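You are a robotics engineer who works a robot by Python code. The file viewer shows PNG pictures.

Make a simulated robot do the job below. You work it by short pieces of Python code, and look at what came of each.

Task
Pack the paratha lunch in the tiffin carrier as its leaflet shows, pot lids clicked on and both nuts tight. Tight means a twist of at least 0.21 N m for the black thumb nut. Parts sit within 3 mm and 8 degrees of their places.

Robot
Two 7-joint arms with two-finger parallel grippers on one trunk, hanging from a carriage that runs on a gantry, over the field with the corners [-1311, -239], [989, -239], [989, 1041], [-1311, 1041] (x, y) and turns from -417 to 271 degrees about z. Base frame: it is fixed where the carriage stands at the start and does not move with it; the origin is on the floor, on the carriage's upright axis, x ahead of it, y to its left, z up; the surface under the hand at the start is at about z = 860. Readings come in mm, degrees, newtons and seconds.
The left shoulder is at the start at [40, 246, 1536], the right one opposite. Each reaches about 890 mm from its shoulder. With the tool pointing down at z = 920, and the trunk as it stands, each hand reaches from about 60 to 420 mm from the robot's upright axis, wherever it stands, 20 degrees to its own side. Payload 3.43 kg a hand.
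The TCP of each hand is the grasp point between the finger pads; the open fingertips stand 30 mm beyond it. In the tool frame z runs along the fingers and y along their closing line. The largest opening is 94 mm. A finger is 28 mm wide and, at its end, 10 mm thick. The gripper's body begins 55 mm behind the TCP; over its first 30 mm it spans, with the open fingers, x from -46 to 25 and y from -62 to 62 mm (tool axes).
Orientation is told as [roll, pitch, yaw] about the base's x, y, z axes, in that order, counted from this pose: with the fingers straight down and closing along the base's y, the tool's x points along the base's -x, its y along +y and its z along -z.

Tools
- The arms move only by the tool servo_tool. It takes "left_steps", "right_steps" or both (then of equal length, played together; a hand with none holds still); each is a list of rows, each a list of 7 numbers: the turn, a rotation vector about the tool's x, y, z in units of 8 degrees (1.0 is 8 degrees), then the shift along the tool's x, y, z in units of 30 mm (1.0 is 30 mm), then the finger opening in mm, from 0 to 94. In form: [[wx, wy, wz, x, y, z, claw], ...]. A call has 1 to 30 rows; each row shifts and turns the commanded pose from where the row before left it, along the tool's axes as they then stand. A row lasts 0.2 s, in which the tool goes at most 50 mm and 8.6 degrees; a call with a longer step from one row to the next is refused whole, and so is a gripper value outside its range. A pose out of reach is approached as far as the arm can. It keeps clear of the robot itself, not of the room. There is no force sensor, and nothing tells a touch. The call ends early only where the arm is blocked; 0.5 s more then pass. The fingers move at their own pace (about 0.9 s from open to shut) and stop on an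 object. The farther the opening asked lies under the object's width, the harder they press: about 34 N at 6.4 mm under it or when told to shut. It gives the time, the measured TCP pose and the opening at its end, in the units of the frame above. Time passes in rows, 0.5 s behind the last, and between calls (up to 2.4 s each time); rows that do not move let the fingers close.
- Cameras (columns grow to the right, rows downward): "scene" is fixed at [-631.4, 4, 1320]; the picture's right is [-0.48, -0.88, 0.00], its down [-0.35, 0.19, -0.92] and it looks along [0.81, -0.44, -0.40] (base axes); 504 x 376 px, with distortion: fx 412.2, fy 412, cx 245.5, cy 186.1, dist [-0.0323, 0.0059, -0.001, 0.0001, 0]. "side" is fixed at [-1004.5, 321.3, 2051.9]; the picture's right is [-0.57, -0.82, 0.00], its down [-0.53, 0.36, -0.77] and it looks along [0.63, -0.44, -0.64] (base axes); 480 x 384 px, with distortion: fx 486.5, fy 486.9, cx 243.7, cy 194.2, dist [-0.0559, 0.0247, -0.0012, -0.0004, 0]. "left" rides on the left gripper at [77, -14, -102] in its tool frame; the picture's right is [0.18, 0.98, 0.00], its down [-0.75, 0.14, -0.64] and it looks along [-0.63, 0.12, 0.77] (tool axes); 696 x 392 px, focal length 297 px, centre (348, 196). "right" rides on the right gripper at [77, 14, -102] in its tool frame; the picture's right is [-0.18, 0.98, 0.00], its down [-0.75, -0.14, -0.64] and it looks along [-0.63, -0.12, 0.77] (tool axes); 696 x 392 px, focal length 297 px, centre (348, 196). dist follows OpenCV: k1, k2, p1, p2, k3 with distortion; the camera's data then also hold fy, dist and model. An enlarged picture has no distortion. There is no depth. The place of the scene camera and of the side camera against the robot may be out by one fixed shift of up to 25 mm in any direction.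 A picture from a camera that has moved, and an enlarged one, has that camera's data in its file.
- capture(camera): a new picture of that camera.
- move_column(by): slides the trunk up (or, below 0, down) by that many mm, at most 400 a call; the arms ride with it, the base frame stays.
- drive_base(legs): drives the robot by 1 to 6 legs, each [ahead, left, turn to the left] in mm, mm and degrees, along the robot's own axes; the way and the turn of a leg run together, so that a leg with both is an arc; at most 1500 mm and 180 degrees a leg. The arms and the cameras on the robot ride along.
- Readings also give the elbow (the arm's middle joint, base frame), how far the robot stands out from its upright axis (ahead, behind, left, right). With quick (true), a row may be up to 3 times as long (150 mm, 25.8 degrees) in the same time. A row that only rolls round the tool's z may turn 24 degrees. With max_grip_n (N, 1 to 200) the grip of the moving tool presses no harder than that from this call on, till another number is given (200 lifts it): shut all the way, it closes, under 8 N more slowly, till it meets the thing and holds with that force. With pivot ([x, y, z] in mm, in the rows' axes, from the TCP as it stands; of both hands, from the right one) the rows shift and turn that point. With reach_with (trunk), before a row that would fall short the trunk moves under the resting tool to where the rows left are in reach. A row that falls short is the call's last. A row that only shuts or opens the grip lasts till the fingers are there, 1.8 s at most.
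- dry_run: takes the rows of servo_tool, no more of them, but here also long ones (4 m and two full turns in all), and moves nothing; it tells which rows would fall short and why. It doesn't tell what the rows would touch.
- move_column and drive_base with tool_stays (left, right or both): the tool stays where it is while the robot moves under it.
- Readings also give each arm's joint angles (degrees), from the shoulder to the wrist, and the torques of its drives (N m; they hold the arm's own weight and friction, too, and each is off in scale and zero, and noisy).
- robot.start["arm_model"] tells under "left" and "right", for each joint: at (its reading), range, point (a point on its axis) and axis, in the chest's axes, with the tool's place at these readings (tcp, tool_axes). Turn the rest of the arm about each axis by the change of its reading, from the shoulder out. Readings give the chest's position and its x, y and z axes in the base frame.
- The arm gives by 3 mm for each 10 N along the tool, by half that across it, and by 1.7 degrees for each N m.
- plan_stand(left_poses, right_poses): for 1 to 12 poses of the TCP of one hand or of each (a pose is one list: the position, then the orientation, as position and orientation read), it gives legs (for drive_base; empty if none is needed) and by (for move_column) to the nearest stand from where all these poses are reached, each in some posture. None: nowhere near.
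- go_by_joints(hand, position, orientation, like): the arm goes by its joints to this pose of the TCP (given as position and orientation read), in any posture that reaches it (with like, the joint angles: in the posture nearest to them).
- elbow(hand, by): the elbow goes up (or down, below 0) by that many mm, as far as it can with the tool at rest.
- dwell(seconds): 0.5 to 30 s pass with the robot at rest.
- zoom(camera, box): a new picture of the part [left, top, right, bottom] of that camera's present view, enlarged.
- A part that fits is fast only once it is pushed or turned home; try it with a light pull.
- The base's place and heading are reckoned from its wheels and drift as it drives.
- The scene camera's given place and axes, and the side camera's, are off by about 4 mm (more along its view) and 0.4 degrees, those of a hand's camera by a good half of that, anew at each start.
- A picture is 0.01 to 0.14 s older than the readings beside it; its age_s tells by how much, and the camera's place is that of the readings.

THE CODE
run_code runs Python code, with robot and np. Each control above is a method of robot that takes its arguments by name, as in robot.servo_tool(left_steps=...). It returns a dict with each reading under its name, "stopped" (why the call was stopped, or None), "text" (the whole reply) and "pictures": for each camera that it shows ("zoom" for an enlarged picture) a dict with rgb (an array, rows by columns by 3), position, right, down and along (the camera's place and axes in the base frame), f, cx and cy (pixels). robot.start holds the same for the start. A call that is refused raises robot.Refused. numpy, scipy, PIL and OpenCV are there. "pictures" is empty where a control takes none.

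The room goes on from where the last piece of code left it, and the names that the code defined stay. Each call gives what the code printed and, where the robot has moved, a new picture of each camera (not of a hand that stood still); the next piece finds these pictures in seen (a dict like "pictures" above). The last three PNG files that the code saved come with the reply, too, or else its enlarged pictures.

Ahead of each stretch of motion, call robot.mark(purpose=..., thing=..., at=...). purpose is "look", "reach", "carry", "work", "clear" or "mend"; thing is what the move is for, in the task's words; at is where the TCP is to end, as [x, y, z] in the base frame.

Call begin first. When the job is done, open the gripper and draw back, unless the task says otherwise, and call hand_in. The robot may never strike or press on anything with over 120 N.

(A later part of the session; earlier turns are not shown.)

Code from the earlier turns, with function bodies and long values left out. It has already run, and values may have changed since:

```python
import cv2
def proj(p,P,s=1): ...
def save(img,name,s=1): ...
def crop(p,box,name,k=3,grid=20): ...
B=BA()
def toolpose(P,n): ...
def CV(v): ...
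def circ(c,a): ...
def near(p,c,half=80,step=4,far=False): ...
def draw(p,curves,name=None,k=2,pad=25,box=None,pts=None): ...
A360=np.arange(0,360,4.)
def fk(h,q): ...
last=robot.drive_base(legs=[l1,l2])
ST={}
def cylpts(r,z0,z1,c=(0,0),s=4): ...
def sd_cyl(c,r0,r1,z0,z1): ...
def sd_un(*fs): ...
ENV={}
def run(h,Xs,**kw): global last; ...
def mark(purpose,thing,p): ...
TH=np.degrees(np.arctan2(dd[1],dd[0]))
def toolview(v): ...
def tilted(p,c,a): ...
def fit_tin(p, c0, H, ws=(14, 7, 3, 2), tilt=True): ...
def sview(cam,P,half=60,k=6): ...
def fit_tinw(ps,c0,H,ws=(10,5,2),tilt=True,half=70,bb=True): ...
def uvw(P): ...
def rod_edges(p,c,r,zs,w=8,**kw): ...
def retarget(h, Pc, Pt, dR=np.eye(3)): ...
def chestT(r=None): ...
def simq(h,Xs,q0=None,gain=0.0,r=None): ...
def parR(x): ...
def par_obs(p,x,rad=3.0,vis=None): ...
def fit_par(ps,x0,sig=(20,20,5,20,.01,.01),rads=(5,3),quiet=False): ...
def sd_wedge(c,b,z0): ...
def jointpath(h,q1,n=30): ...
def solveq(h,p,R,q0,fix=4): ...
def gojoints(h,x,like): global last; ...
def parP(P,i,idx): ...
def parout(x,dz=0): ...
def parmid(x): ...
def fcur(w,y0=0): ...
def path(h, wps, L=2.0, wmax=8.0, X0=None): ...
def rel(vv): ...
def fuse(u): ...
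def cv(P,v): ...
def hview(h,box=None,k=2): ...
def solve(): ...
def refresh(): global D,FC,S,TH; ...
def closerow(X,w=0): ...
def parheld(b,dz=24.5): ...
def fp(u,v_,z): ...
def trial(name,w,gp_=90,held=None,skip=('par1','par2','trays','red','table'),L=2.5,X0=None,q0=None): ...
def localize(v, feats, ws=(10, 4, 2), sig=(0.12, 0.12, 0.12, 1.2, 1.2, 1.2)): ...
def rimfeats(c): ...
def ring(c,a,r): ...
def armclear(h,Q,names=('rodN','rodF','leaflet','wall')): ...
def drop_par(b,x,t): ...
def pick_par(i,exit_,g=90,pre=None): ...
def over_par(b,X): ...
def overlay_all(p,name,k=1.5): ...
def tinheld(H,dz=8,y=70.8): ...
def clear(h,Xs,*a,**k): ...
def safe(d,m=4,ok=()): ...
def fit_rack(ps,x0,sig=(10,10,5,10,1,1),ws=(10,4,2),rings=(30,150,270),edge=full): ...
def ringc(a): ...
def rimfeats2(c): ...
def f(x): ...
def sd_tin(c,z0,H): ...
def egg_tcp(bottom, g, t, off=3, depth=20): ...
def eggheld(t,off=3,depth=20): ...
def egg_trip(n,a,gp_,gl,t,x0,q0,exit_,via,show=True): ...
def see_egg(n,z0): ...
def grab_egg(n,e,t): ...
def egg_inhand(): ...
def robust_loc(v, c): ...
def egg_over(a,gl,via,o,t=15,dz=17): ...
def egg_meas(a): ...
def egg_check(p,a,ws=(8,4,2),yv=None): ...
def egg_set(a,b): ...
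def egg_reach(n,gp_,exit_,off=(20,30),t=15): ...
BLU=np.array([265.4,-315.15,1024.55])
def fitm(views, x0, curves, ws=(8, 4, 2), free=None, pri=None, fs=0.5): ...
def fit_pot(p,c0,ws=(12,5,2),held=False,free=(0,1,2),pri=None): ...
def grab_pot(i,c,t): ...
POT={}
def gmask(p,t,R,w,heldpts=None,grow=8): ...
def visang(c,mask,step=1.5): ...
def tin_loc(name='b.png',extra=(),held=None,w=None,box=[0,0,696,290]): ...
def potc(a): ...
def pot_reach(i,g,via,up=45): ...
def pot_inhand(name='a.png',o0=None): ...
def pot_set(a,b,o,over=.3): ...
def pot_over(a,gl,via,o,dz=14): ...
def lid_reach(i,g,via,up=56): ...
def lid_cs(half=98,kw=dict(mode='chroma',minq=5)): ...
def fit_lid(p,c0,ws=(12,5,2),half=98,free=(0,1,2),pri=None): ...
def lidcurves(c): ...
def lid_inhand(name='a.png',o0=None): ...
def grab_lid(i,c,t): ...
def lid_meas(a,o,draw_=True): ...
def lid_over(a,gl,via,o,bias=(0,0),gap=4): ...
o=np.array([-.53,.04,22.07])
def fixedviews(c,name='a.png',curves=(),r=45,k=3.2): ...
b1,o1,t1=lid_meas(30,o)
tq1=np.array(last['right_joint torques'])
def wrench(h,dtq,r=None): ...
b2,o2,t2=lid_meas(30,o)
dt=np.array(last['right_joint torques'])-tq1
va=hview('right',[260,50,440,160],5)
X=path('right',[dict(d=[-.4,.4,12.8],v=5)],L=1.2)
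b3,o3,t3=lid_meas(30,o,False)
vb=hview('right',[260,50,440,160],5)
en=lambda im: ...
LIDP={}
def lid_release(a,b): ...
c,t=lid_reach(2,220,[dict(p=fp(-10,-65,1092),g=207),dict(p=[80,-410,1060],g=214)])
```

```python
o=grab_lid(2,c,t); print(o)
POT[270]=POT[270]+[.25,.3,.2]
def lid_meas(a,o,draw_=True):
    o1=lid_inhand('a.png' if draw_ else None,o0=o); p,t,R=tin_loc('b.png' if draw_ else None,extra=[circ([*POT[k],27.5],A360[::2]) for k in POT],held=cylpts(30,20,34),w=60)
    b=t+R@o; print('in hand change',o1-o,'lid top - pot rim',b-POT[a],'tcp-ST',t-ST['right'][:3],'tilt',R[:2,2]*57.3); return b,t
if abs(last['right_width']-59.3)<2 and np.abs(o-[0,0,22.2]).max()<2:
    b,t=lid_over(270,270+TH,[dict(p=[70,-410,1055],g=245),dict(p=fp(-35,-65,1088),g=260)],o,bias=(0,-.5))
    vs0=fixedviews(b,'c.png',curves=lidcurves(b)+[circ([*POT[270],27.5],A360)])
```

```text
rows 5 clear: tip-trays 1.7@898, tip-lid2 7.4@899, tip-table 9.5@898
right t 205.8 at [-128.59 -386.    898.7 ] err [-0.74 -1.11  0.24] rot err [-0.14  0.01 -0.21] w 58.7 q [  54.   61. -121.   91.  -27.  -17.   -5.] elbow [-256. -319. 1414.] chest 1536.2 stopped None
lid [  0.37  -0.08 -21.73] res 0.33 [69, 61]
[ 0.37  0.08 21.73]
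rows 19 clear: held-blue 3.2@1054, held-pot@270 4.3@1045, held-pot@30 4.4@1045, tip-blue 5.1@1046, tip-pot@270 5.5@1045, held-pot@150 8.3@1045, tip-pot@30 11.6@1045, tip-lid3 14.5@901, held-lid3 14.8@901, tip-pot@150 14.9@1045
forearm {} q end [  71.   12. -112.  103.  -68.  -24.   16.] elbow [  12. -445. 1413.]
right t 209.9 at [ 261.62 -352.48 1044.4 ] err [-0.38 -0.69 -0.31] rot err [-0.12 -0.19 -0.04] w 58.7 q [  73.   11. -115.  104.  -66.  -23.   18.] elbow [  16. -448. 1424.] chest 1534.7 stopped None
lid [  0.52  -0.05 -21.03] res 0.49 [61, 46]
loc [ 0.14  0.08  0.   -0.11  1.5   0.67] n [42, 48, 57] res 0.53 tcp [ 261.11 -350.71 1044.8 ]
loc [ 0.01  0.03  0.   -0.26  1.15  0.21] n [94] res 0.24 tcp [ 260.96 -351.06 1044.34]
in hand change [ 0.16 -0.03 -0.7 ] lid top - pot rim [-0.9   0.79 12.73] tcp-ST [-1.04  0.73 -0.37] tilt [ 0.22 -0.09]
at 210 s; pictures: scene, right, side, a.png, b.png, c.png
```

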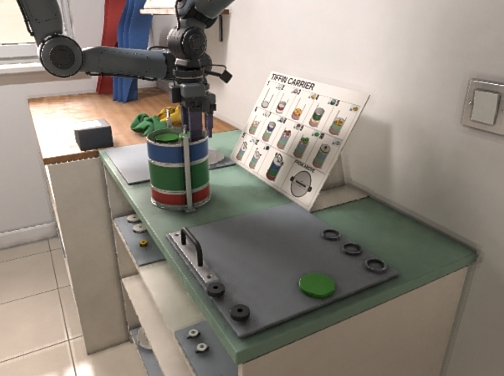

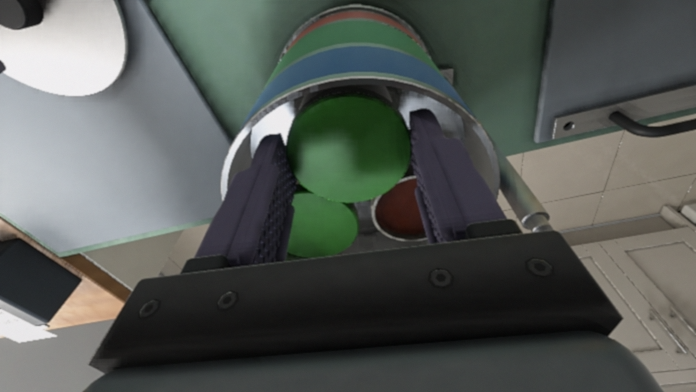

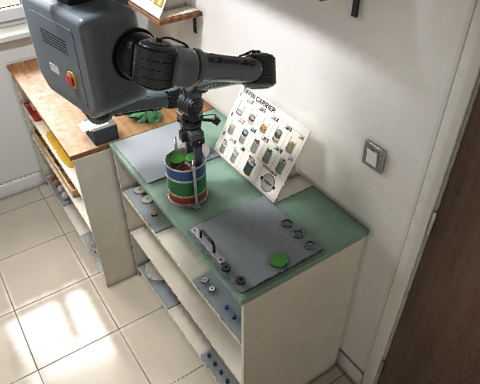

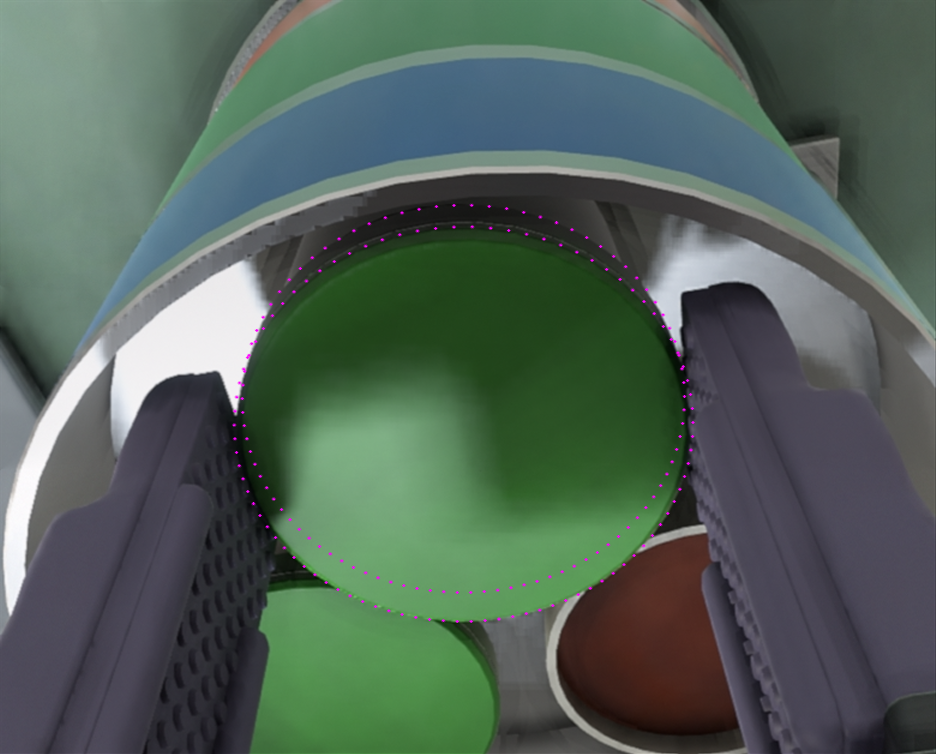

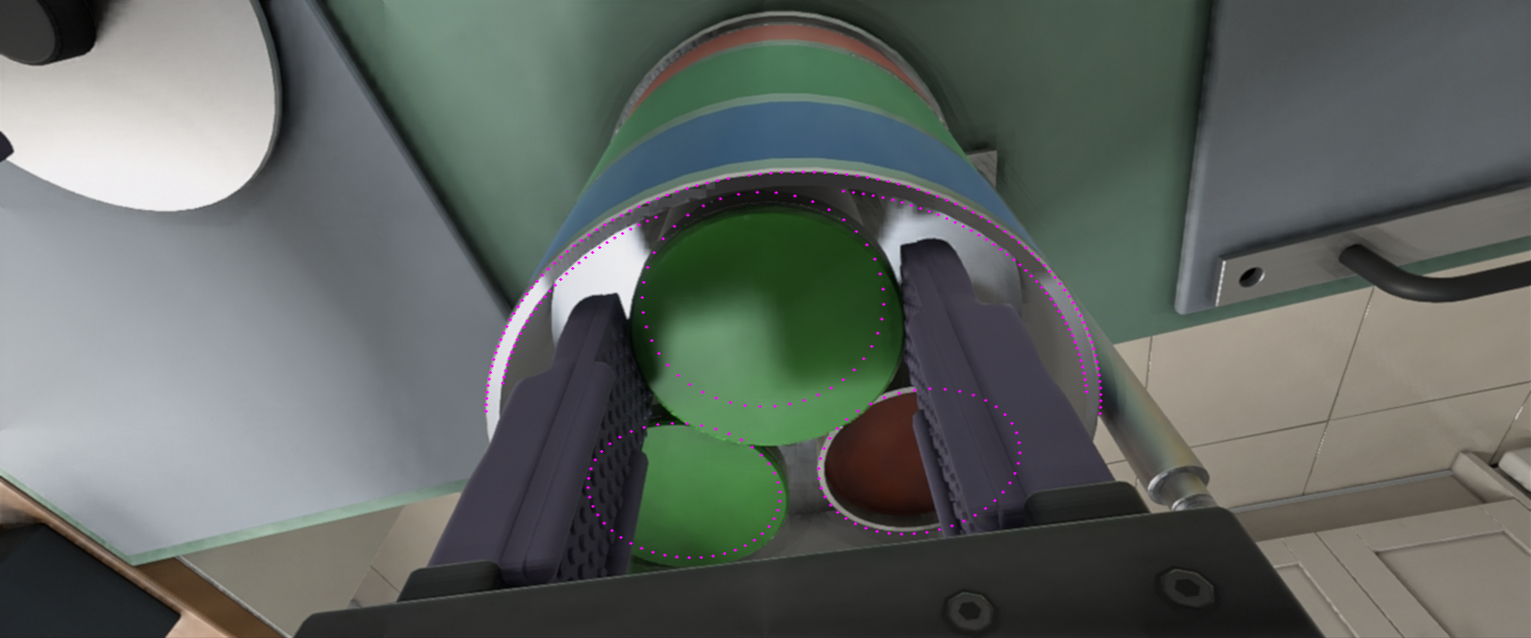

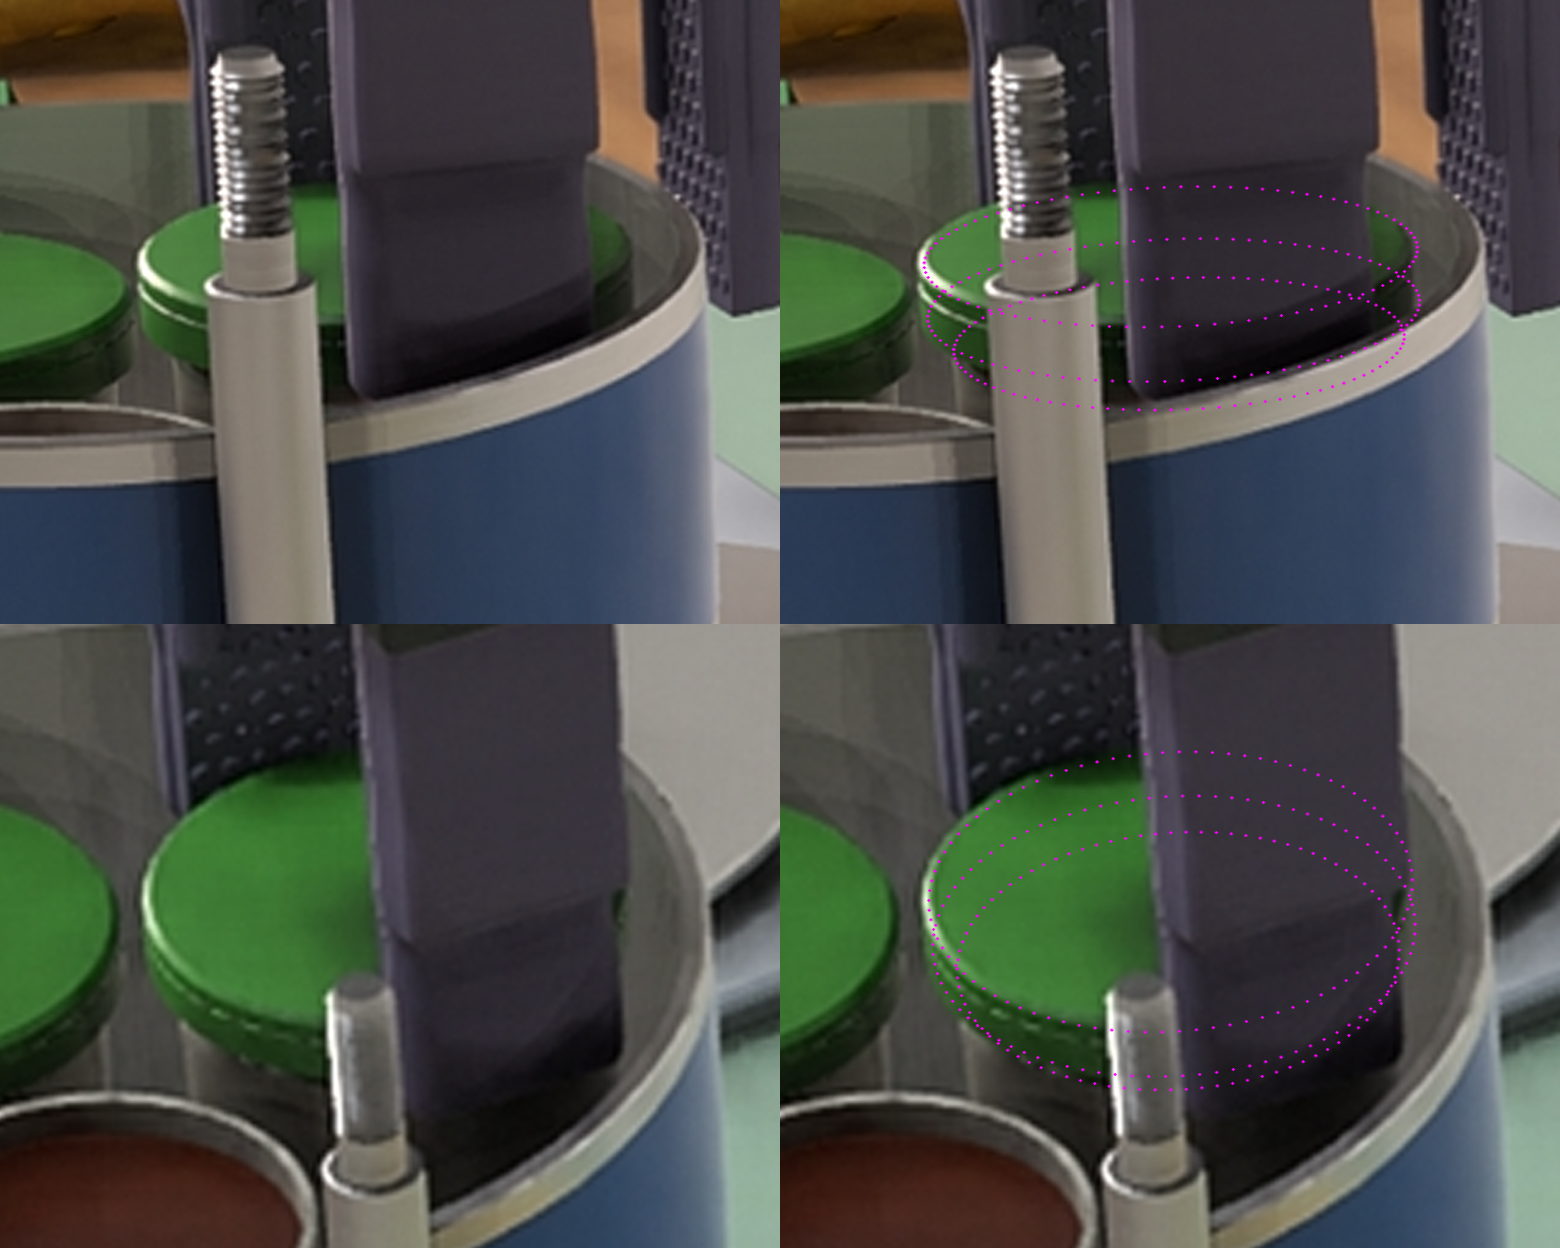

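```python
def lid_press(a,d,h,over=8):
    tq=np.array(last['right_joint torques'])
    X=path('right',[dict(d=[d[0]*.9,d[1]*.9,-2],v=2.5),dict(d=[0,0,-(h-3.1)+2],v=3),dict(d=[0,0,-over],v=3.5)],L=1.2)
    mark('work','green pot lid',X[-1]+[0,0,over,0,0,0,0]); run('right',X)
    b,t=lid_meas(a,o,False); print('wrench',wrench('right',np.array(last['right_joint torques'])-tq)); return b,t
vh0=hview('right',[240,50,460,210],4)
b2,t2=lid_press(270,[.72,-1.05],12.73)
vs=fixedviews(b2,'c.png',curves=lidcurves(b2))
```

```text
right t 211.4 at [ 261.92 -353.58 1034.8 ] err [-0.73 -0.85  7.72] rot err [-0.01 -0.1   0.06] w 58.7 q [  72.   11. -116.  102.  -65.  -23.   16.] elbow [  15. -446. 1416.] chest 1535.1 stopped None
lid [  0.51   0.   -20.89] res 0.4 [67, 14]
loc [ 0.05  0.06  0.   -0.06  1.28  0.21] n [31, 51, 50] res 0.48 tcp [ 261.8  -352.13 1034.81]
loc [ 0.    0.02  0.   -0.21  0.9  -0.12] n [73] res 0.4 tcp [ 261.65 -352.52 1034.49]
in hand change [ 0.14 -0.09 -0.84] lid top - pot rim [-0.28 -0.64  2.88] tcp-ST [-1.    0.21  7.41] tilt [ 0.03 -0.  ]
wrench [  6.64  -3.37 -24.36   0.3    0.87  -0.04]
at 211 s; pictures: scene, right, side, c.png
```

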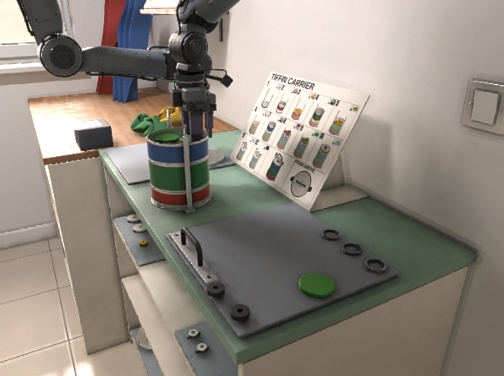

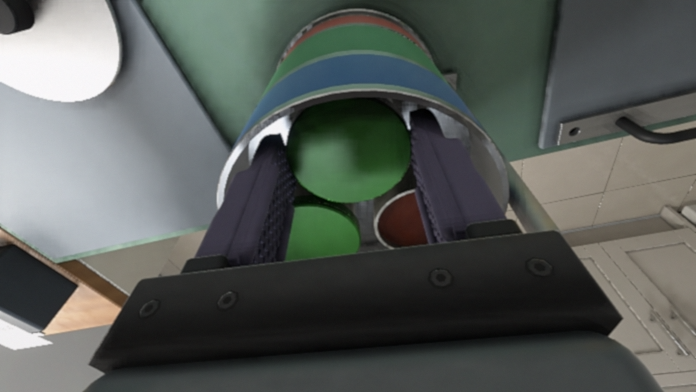

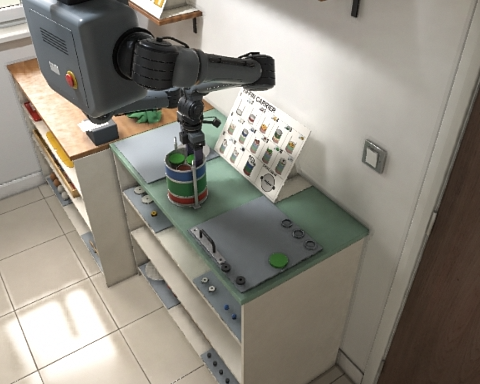

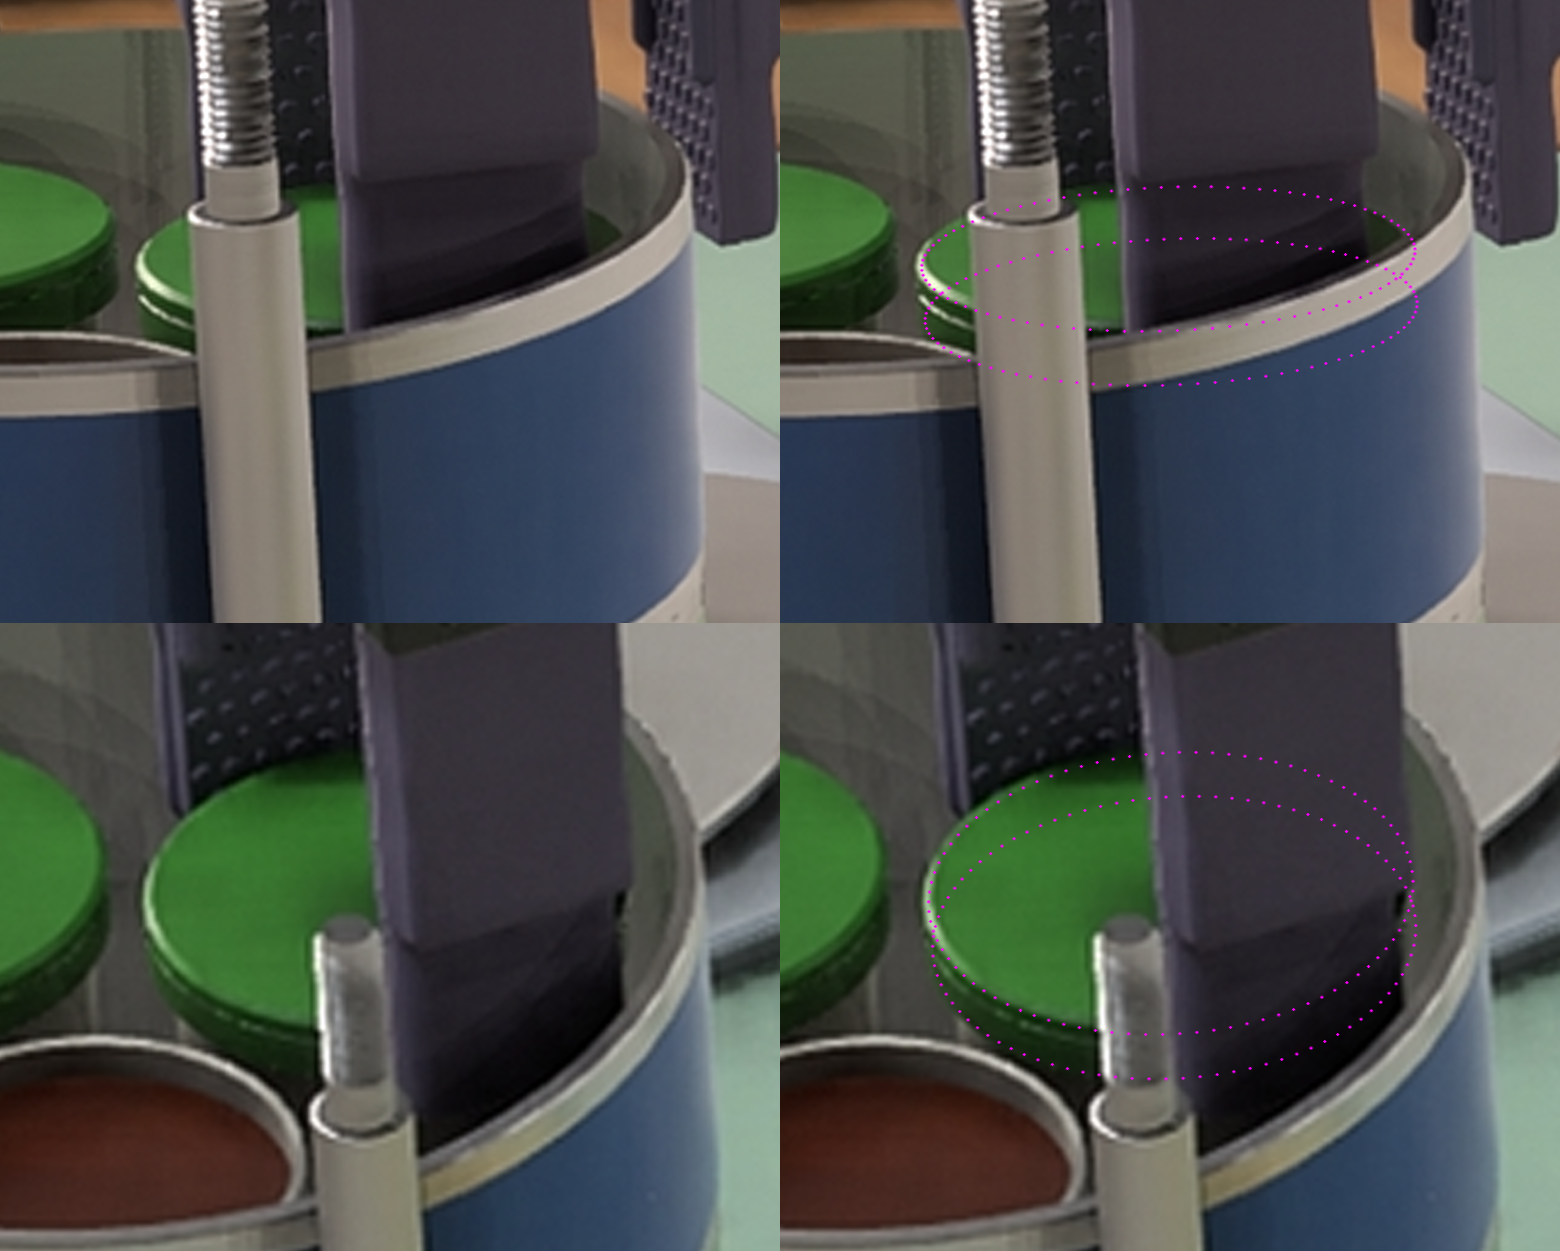

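```python
X=path('right',[dict(d=[0,.3,7.7+11],v=6)],L=1.2); run('right',X)
b3,t3=lid_meas(270,o,False)
vh1=hview('right',[240,50,460,210],4)
save(np.hstack([en(vh0['rgb']),en(vh1['rgb'])]),'a.png')
vs1=fixedviews(b3,None)
ims=[]
for va,vb,ba,bb in((vs0[0],vs1[0],b,b3),(vs0[1],vs1[1],b,b3)):
    row=[]
    for v_,c_ in((va,ba),(vb,bb)):
        q=CV(v_); u=proj(q,[c_+[0,0,-10]])[0]; s=np.linalg.norm(proj(q,[c_+[0,0,-10]+q['right']*10])[0]-u)/10; box=[int(u[0]-38*s),int(u[1]-14*s),int(u[0]+6*s),int(u[1]+22*s)]
        row.append(cv2.resize(np.clip(crop(q,box,None,6).astype(float)*2.2,0,255).astype(np.uint8),(700,570)))
    ims.append(np.hstack(row))
save(np.vstack(ims),'c.png')
```

```text
right t 212.7 at [ 261.82 -352.58 1046.4 ] err [-0.83 -0.15  0.62] rot err [-0.12 -0.19 -0.04] w 58.7 q [  73.   11. -115.  104.  -66.  -23.   18.] elbow [  18. -452. 1427.] chest 1534.7 stopped None
lid [  0.52  -0.07 -20.98] res 0.4 [65, 43]
loc [ 0.08  0.11  0.   -0.25  1.28  0.2 ] n [43, 51, 57] res 0.53 tcp [ 261.05 -351.48 1045.57]
loc [ 0.02  0.01  0.   -0.4   0.92 -0.28] n [88] res 0.23 tcp [ 260.9  -351.83 1045.09]
in hand change [ 0.16 -0.02 -0.75] lid top - pot rim [-0.99  0.02 13.49] tcp-ST [-1.75  0.6  -0.69] tilt [ 0.15 -0.08]
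at 213 s; pictures: scene, right, side, a.png, c.png
```

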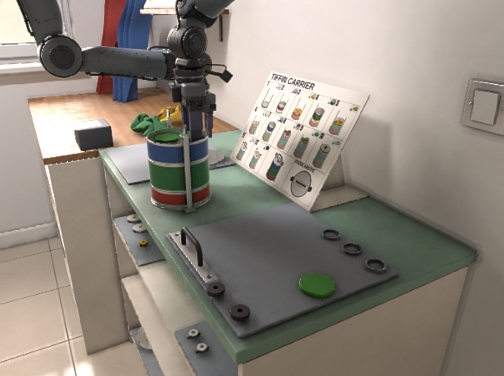

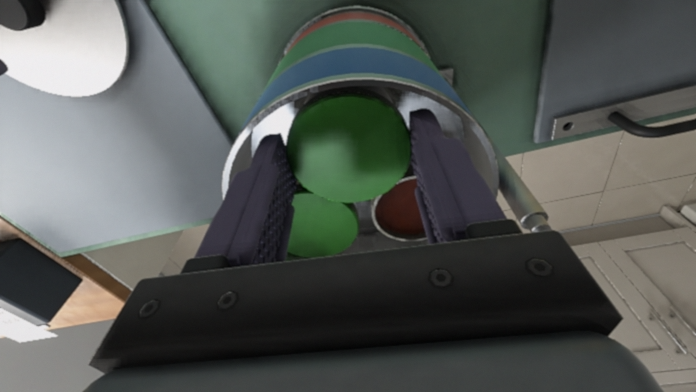

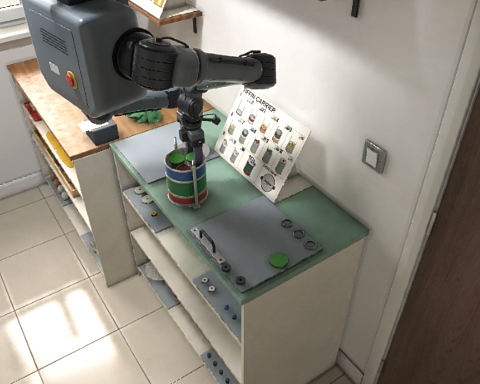

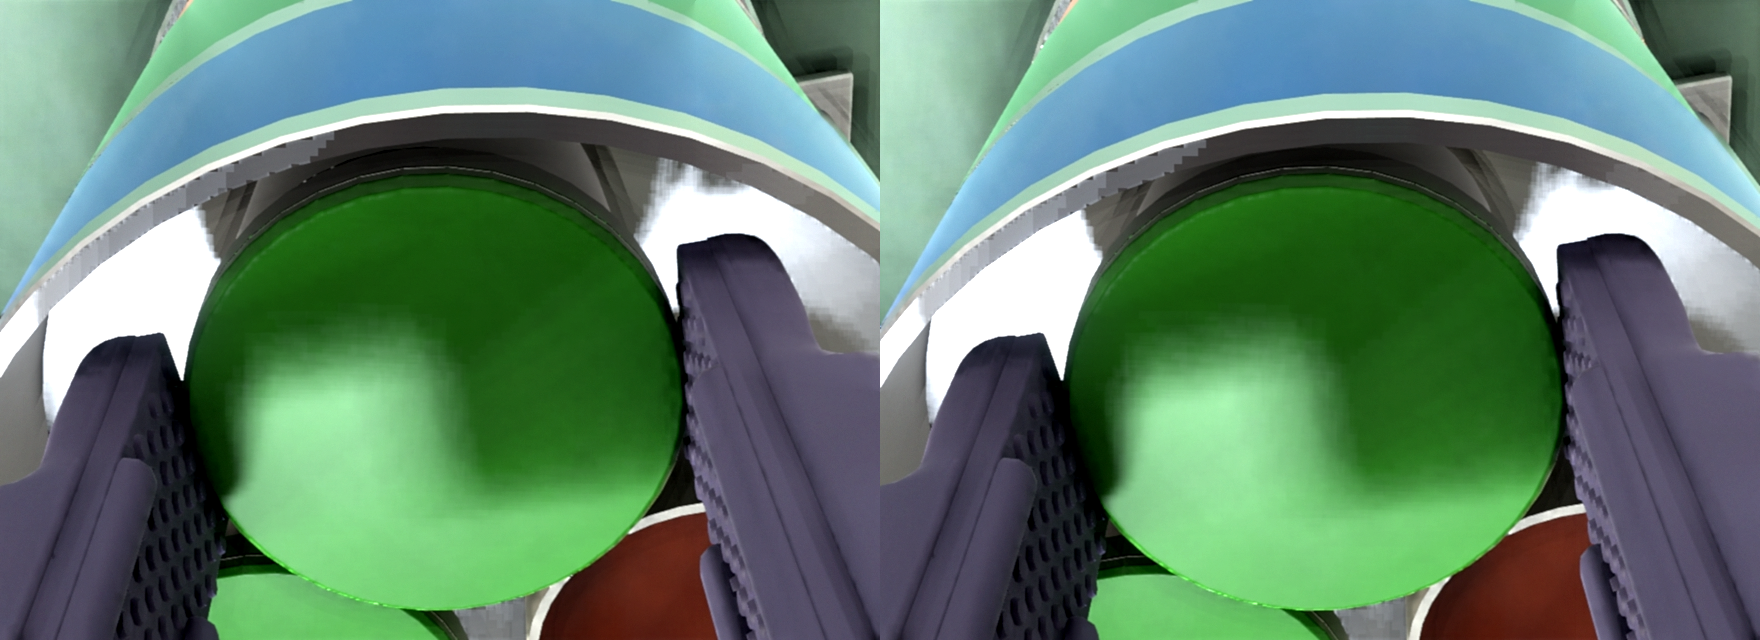

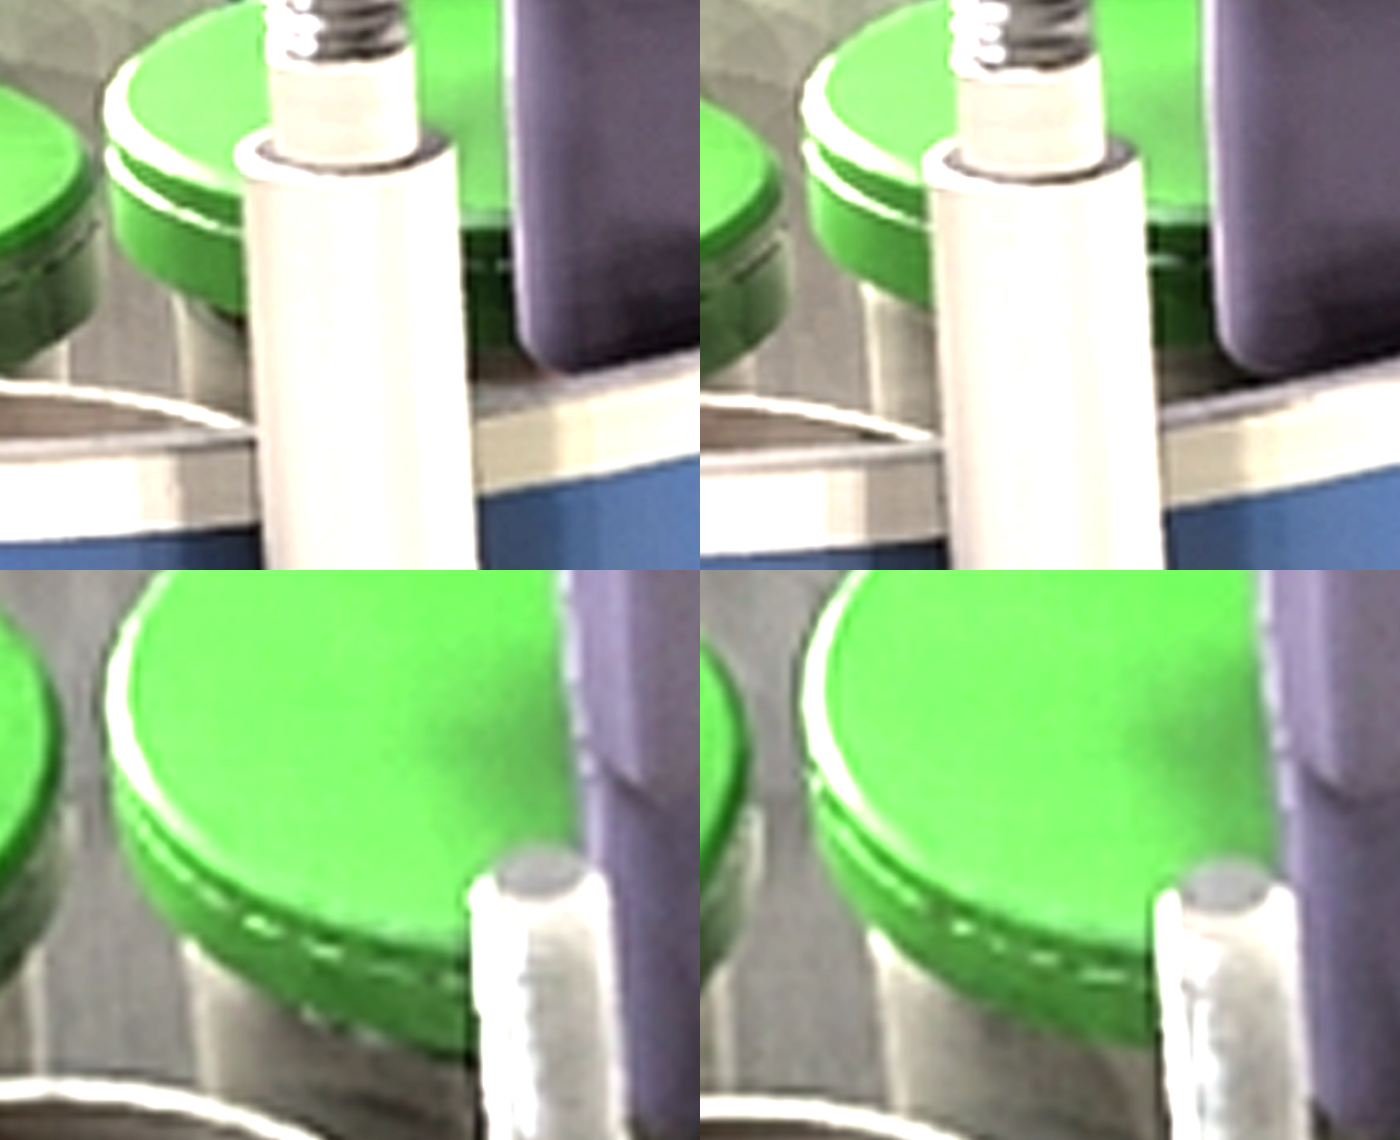

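```python
lid_release(270,b3+[.35,.5,.1])
c,t=lid_reach(3,300,[dict(p=fp(-35,-75,1094),g=268),dict(p=[40,-410,1055],g=285)],up=58)
```

```text
right t 214.5 at [ 262.22 -353.38 1036.2 ] err [-0.59 -0.58  1.31] rot err [ 0.01  0.1  -0.04] w 66.0 q [  72.   11. -115.  102.  -66.  -23.   16.] elbow [  16. -447. 1418.] chest 1534.7 stopped None
loc [ 0.01  0.03  0.   -0.16  0.85 -0.7 ] n [24, 45, 44] res 0.56 tcp [ 261.75 -352.14 1034.81]
loc [-0.02 -0.06  0.   -0.15  0.33 -0.72] n [58] res 0.26 tcp [ 261.75 -352.65 1034.79]
lid [ -2.1    0.35 -23.83] res 0.52 [80, 21]
lid 270 off [0.8  1.85 0.96]
rows 19 clear: tip-blue 2.2@1039, tip-pot@270 2.8@1037, fin-blue 12.3@1037, tip-pot@30 12.4@1037, tip-pot@150 15.0@1037
forearm {} q end [  61.   71. -127.   92.  -26.  -11.  -92.] elbow [-289. -290. 1454.]
right t 218.7 at [-202.99 -386.29  933.4 ] err [-0.39 -0.49  1.6 ] rot err [ 0.12  0.19 -0.21] w 75.8 q [  58.   72. -122.   92.  -28.  -12.  -93.] elbow [-293. -284. 1452.] chest 1536.4 stopped None
lid [-202.9  -385.75  877.03] res 0.29 [99, 61]
off [-0.3   0.05  1.23] tcp [-0.29 -0.82  0.86]
at 219 s; pictures: scene, right, side, b.png
```

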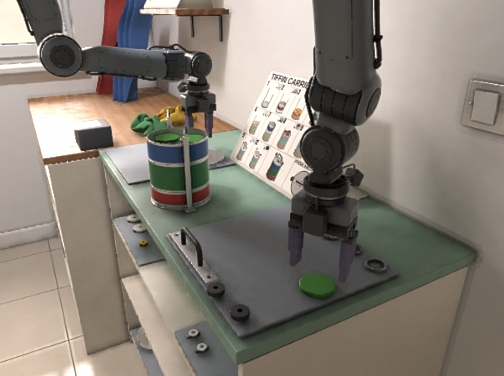

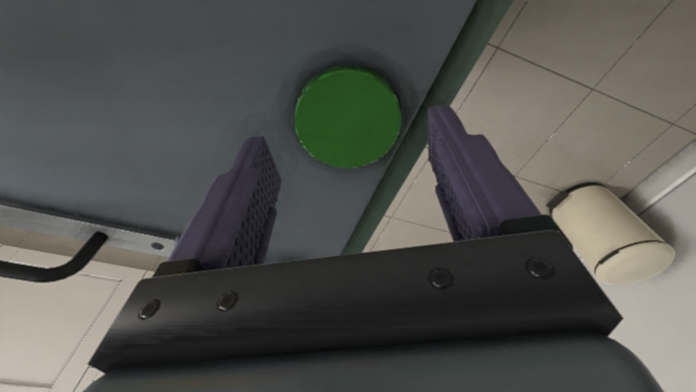

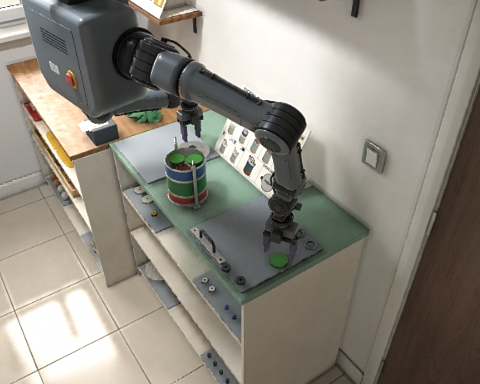

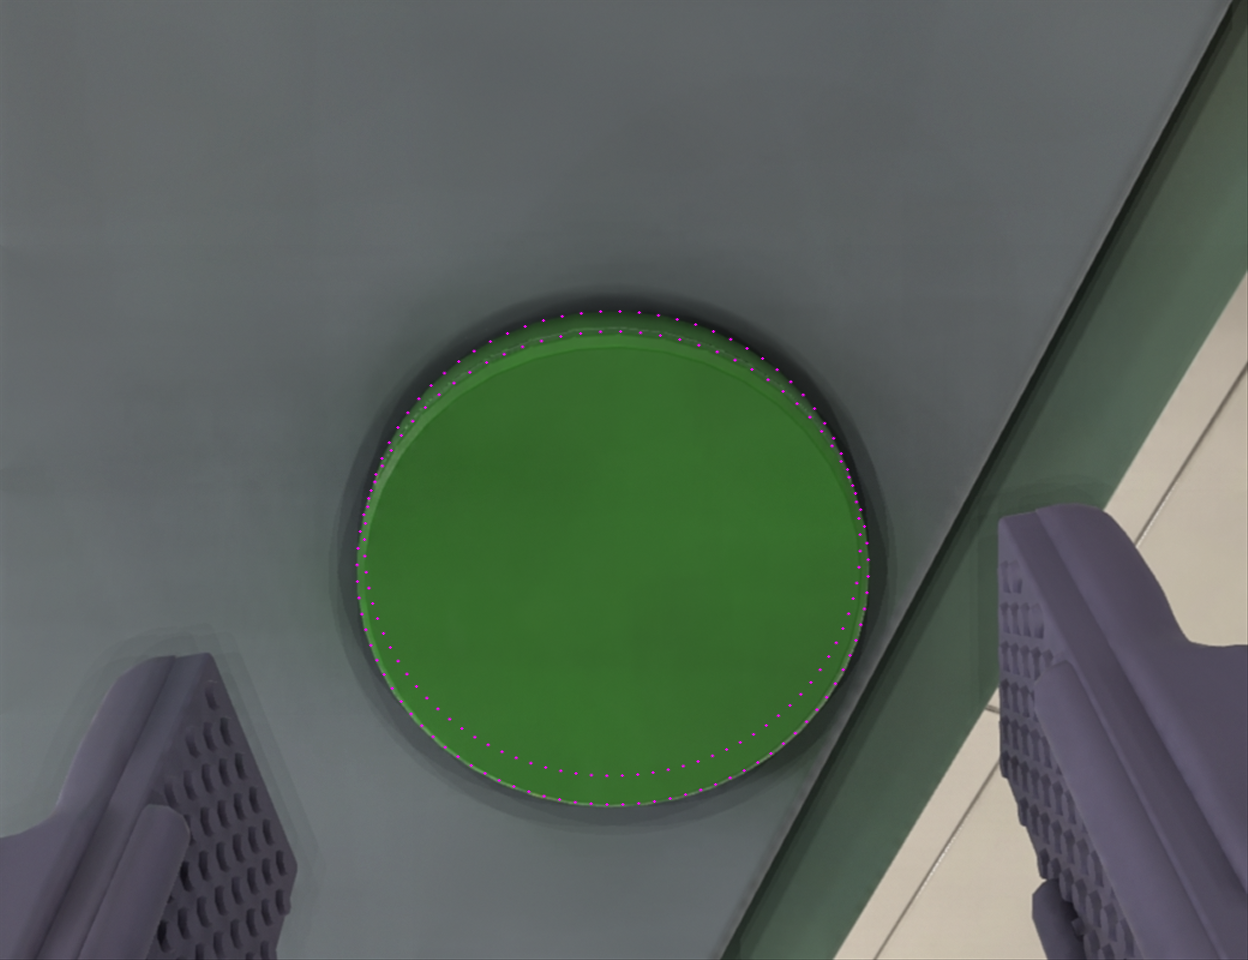

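```python
Pq=np.vstack([circ([*BLU,75],A360),circ([*BLU[:2],990,75],A360),[[*BLU[:2],1060]]]); sv=sview('scene',Pq); dv=sview('side',Pq)
def lids_fixed(sv,dv,keys):
    for k in keys:
        cs=[(lambda x:[*x[:3],29.2],lambda p,c:near(p,c,75,3,far=True),dict(mode='chroma',minq=5),1),(lambda x:[x[0],x[1],x[2]-1.3,29.95],lambda p,c:np.r_[near(p,c,12,2)+90,near(p,c,12,2)-90],dict(mode='chroma',minq=5),1)]
        x,r,n,ob=fitm([CV(sv),CV(dv)],potc(k)+[0,0,3],cs,ws=(5,3,2)); print('lid',k,'off',x-potc(k),r,n); LIDP[k]=x
        ENV['pot@%d'%k]=sd_un(sd_cyl(x,0,27.5,975,1010),sd_cyl(x,0,30,1004,1013))
lids_fixed(sv,dv,(30,270))
x,r,n,ob=fitm([CV(sv),CV(dv)],POT[150],[(lambda x:[*x[:3],27.5],lambda p,c:near(p,c,95,3,far=True),dict(sign=-1,minq=3),1)],ws=(3,2)); print(x-POT[150],r,n)
q=CV(dv); H_,W_=q['rgb'].shape[:2]; draw(q,[circ([*POT[150],27.5],A360[::2])]+[circ([*LIDP[k],29.2],A360) for k in LIDP],'c.png',k=2,box=[0,0,W_,H_])
o=grab_lid(3,c,t); print(o)
if abs(last['right_width']-59.3)<2 and np.abs(o-[0,0,22.2]).max()<2:
    b,t=lid_over(150,330+TH,[dict(p=[50,-410,1055],g=315),dict(p=fp(-30,-70,1088),g=322)],o,bias=(.4,-.7))
```

```text
lid 30 off [ 1.   -0.33  2.84] 0.28 [47, 18, 51, 26]
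lid 270 off [0.54 0.12 2.97] 0.21 [42, 9, 51, 19]
[ 0.2  -0.2  -0.05] 0.01 [38, 64]
rows 5 clear: tip-trays 1.5@898, tip-lid3 7.8@900, tip-table 9.3@898
right t 220.9 at [-202.09 -384.19  899.3 ] err [0.52 1.18 1.02] rot err [-0.04 -0.14 -0.01] w 58.8 q [  53.   67. -122.   86.  -23.  -10.  -92.] elbow [-275. -294. 1430.] chest 1536.4 stopped None
lid [  0.63  -0.03 -21.91] res 0.27 [67, 61]
[ 0.63  0.03 21.91]
rows 22 clear: held-blue 2.7@1045, held-pot@150 4.3@1045, tip-blue 4.6@1054, held-pot@270 4.8@1045, tip-pot@150 5.5@1045, held-pot@30 6.2@1045, tip-pot@270 12.6@1045, tip-pot@30 13.3@1045, fin-rodN 13.4@1045, tip-rodN 13.4@1065
forearm {} q end [  69.   13. -116.  113.  -70.  -31.  -34.] elbow [   6. -442. 1403.]
right t 225.7 at [ 234.03 -294.08 1046.4 ] err [-0.8  -0.4   1.38] rot err [ 0.    0.   -0.24] w 58.8 q [  72.   12. -118.  114.  -67.  -29.  -33.] elbow [  15. -447. 1413.] chest 1536.4 stopped None
lid [  0.36   0.01 -22.26] res 0.38 [66, 60]
loc [ 0.09  0.04  0.01 -0.61  1.6  -0.36] n [69, 79, 36] res 0.62 tcp [ 233.49 -292.61 1045.48]
loc [ 0.01  0.04  0.01 -0.6   1.69 -0.18] n [96] res 0.19 tcp [ 233.5  -292.52 1045.66]
in hand change [-0.26 -0.04  0.35] lid top - pot rim [-0.48  0.15 13.75] tcp-ST [-1.34  1.15  0.65] tilt [-0.1   0.14]
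at 226 s; pictures: scene, right, side, c.png, a.png, b.png
```

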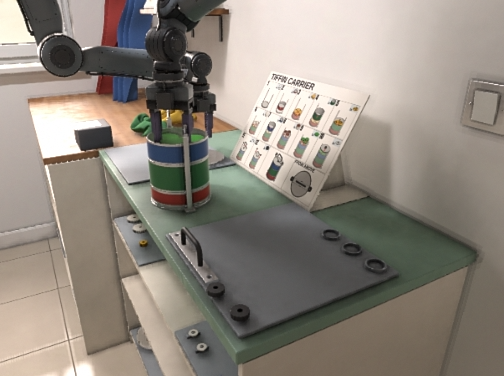

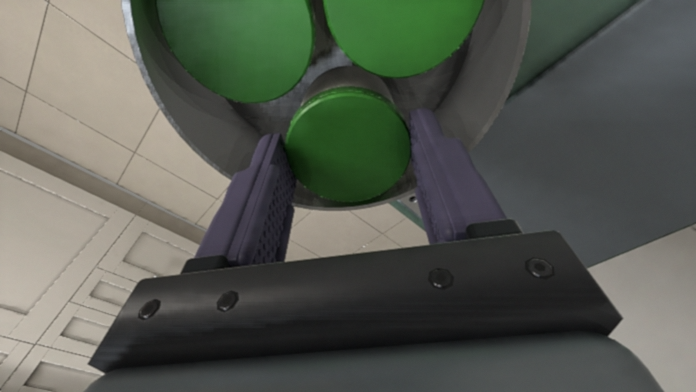

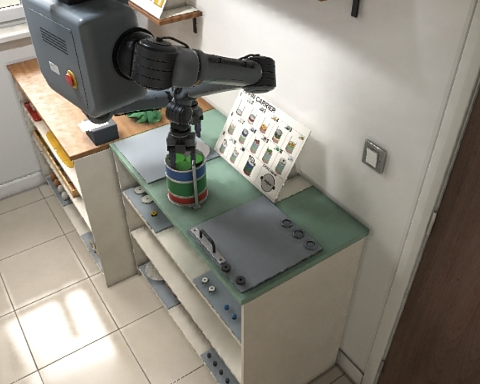

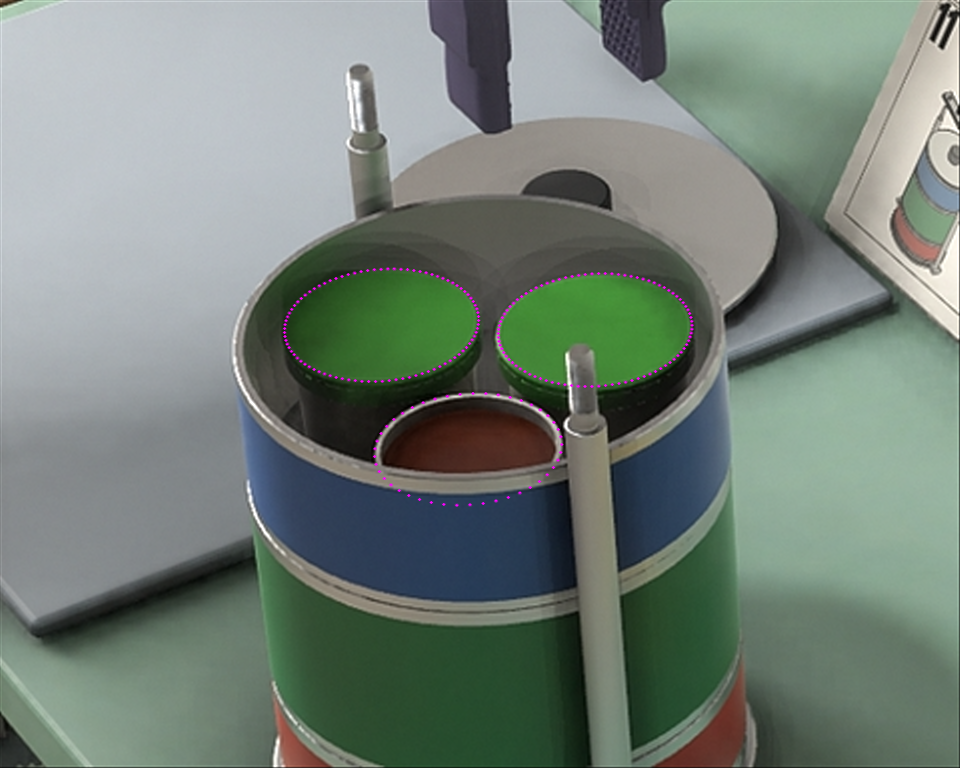

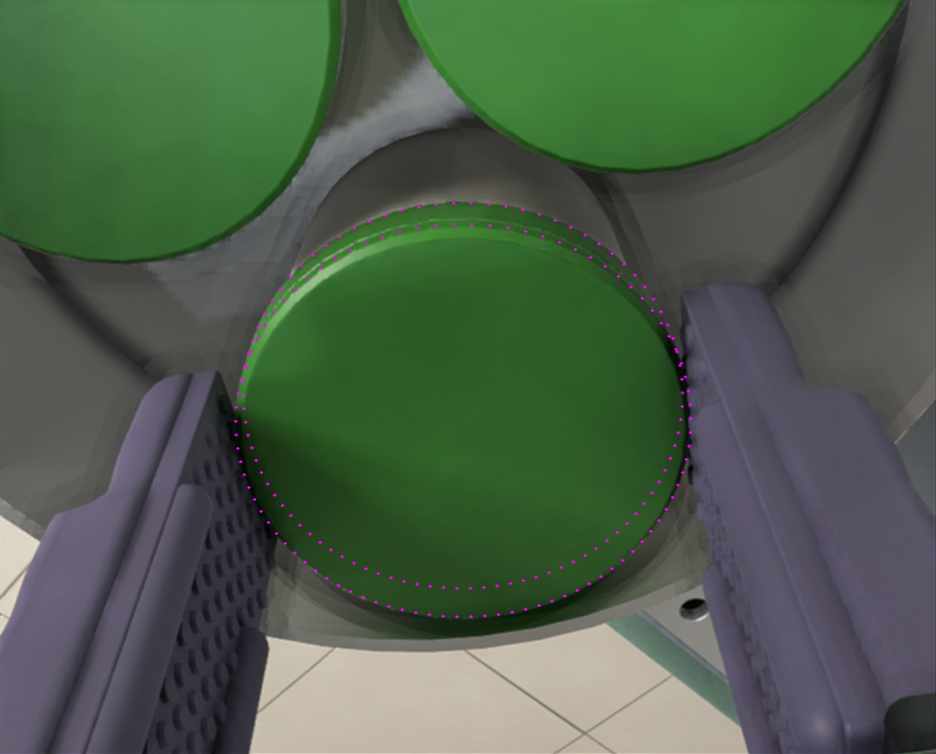

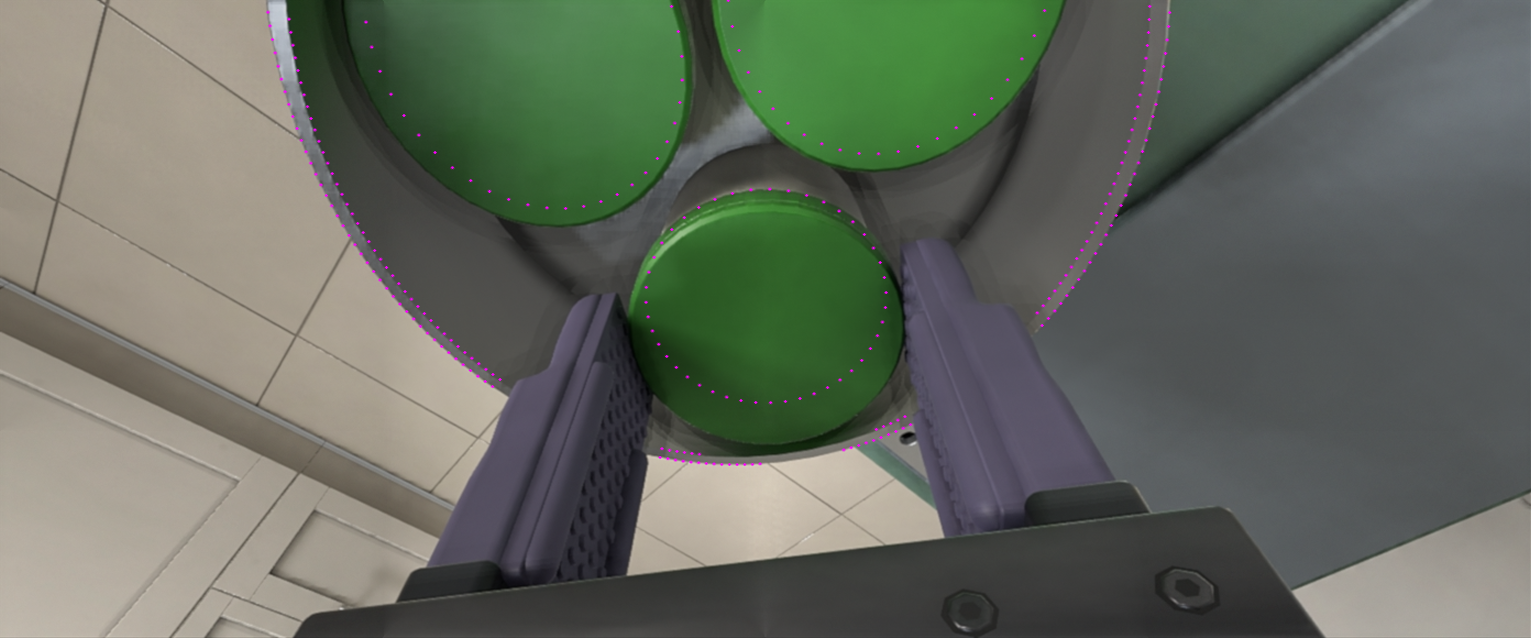

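```python
b2,t2=lid_press(150,[.55,-.25],13.7,over=8.3)
va=hview('right',[260,50,440,160],5)
if abs(b2[2]-POT[150][2]-3.1)<1:
    X=path('right',[dict(d=[.3,0,13.2],v=5)],L=1.2); run('right',X)
    b3,t3=lid_meas(150,o,False)
    vb=hview('right',[260,50,440,160],5)
    save(np.vstack([en(va['rgb']),en(vb['rgb'])]),'a.png')
```

```text
right t 227.5 at [ 234.53 -295.08 1034.7 ] err [-0.8  -1.18  8.58] rot err [ 0.14  0.02 -0.14] w 58.8 q [  70.   11. -119.  112.  -66.  -29.  -35.] elbow [  12. -444. 1408.] chest 1536.7 stopped None
lid [  0.24   0.01 -21.84] res 0.23 [70, 49]
loc [ 0.03  0.04  0.   -0.73  1.43  0.4 ] n [56, 86, 49] res 0.44 tcp [ 234.49 -293.25 1034.63]
loc [-0.01  0.05  0.01 -0.77  1.53  0.63] n [106] res 0.17 tcp [ 234.45 -293.14 1034.85]
in hand change [-0.38 -0.04 -0.07] lid top - pot rim [ 0.48 -0.44  2.94] tcp-ST [-0.88  0.75  8.74] tilt [-0.07  0.22]
wrench [  2.52  -2.61 -22.81   0.19  -0.2   -0.04]
right t 228.5 at [ 235.53 -294.48 1040.1 ] err [-0.1  -0.58  0.78] rot err [-0.04  0.28 -0.04] w 58.8 q [  71.   11. -119.  112.  -67.  -29.  -34.] elbow [  16. -442. 1410.] chest 1536.3 stopped None
lid [  0.24   0.01 -21.55] res 0.25 [66, 59]
loc [ 0.    0.07  0.   -0.8   1.47 -0.5 ] n [63, 85, 46] res 0.49 tcp [ 234.34 -293.12 1039.44]
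loc [-0.02  0.06  0.01 -0.86  1.55 -0.28] n [107] res 0.18 tcp [ 234.28 -293.04 1039.66]
in hand change [-0.38 -0.04 -0.36] lid top - pot rim [ 0.21 -0.43  7.74] tcp-ST [-1.35  0.86  0.34] tilt [-0.34 -0.02]
at 229 s; pictures: scene, right, side, a.png
```

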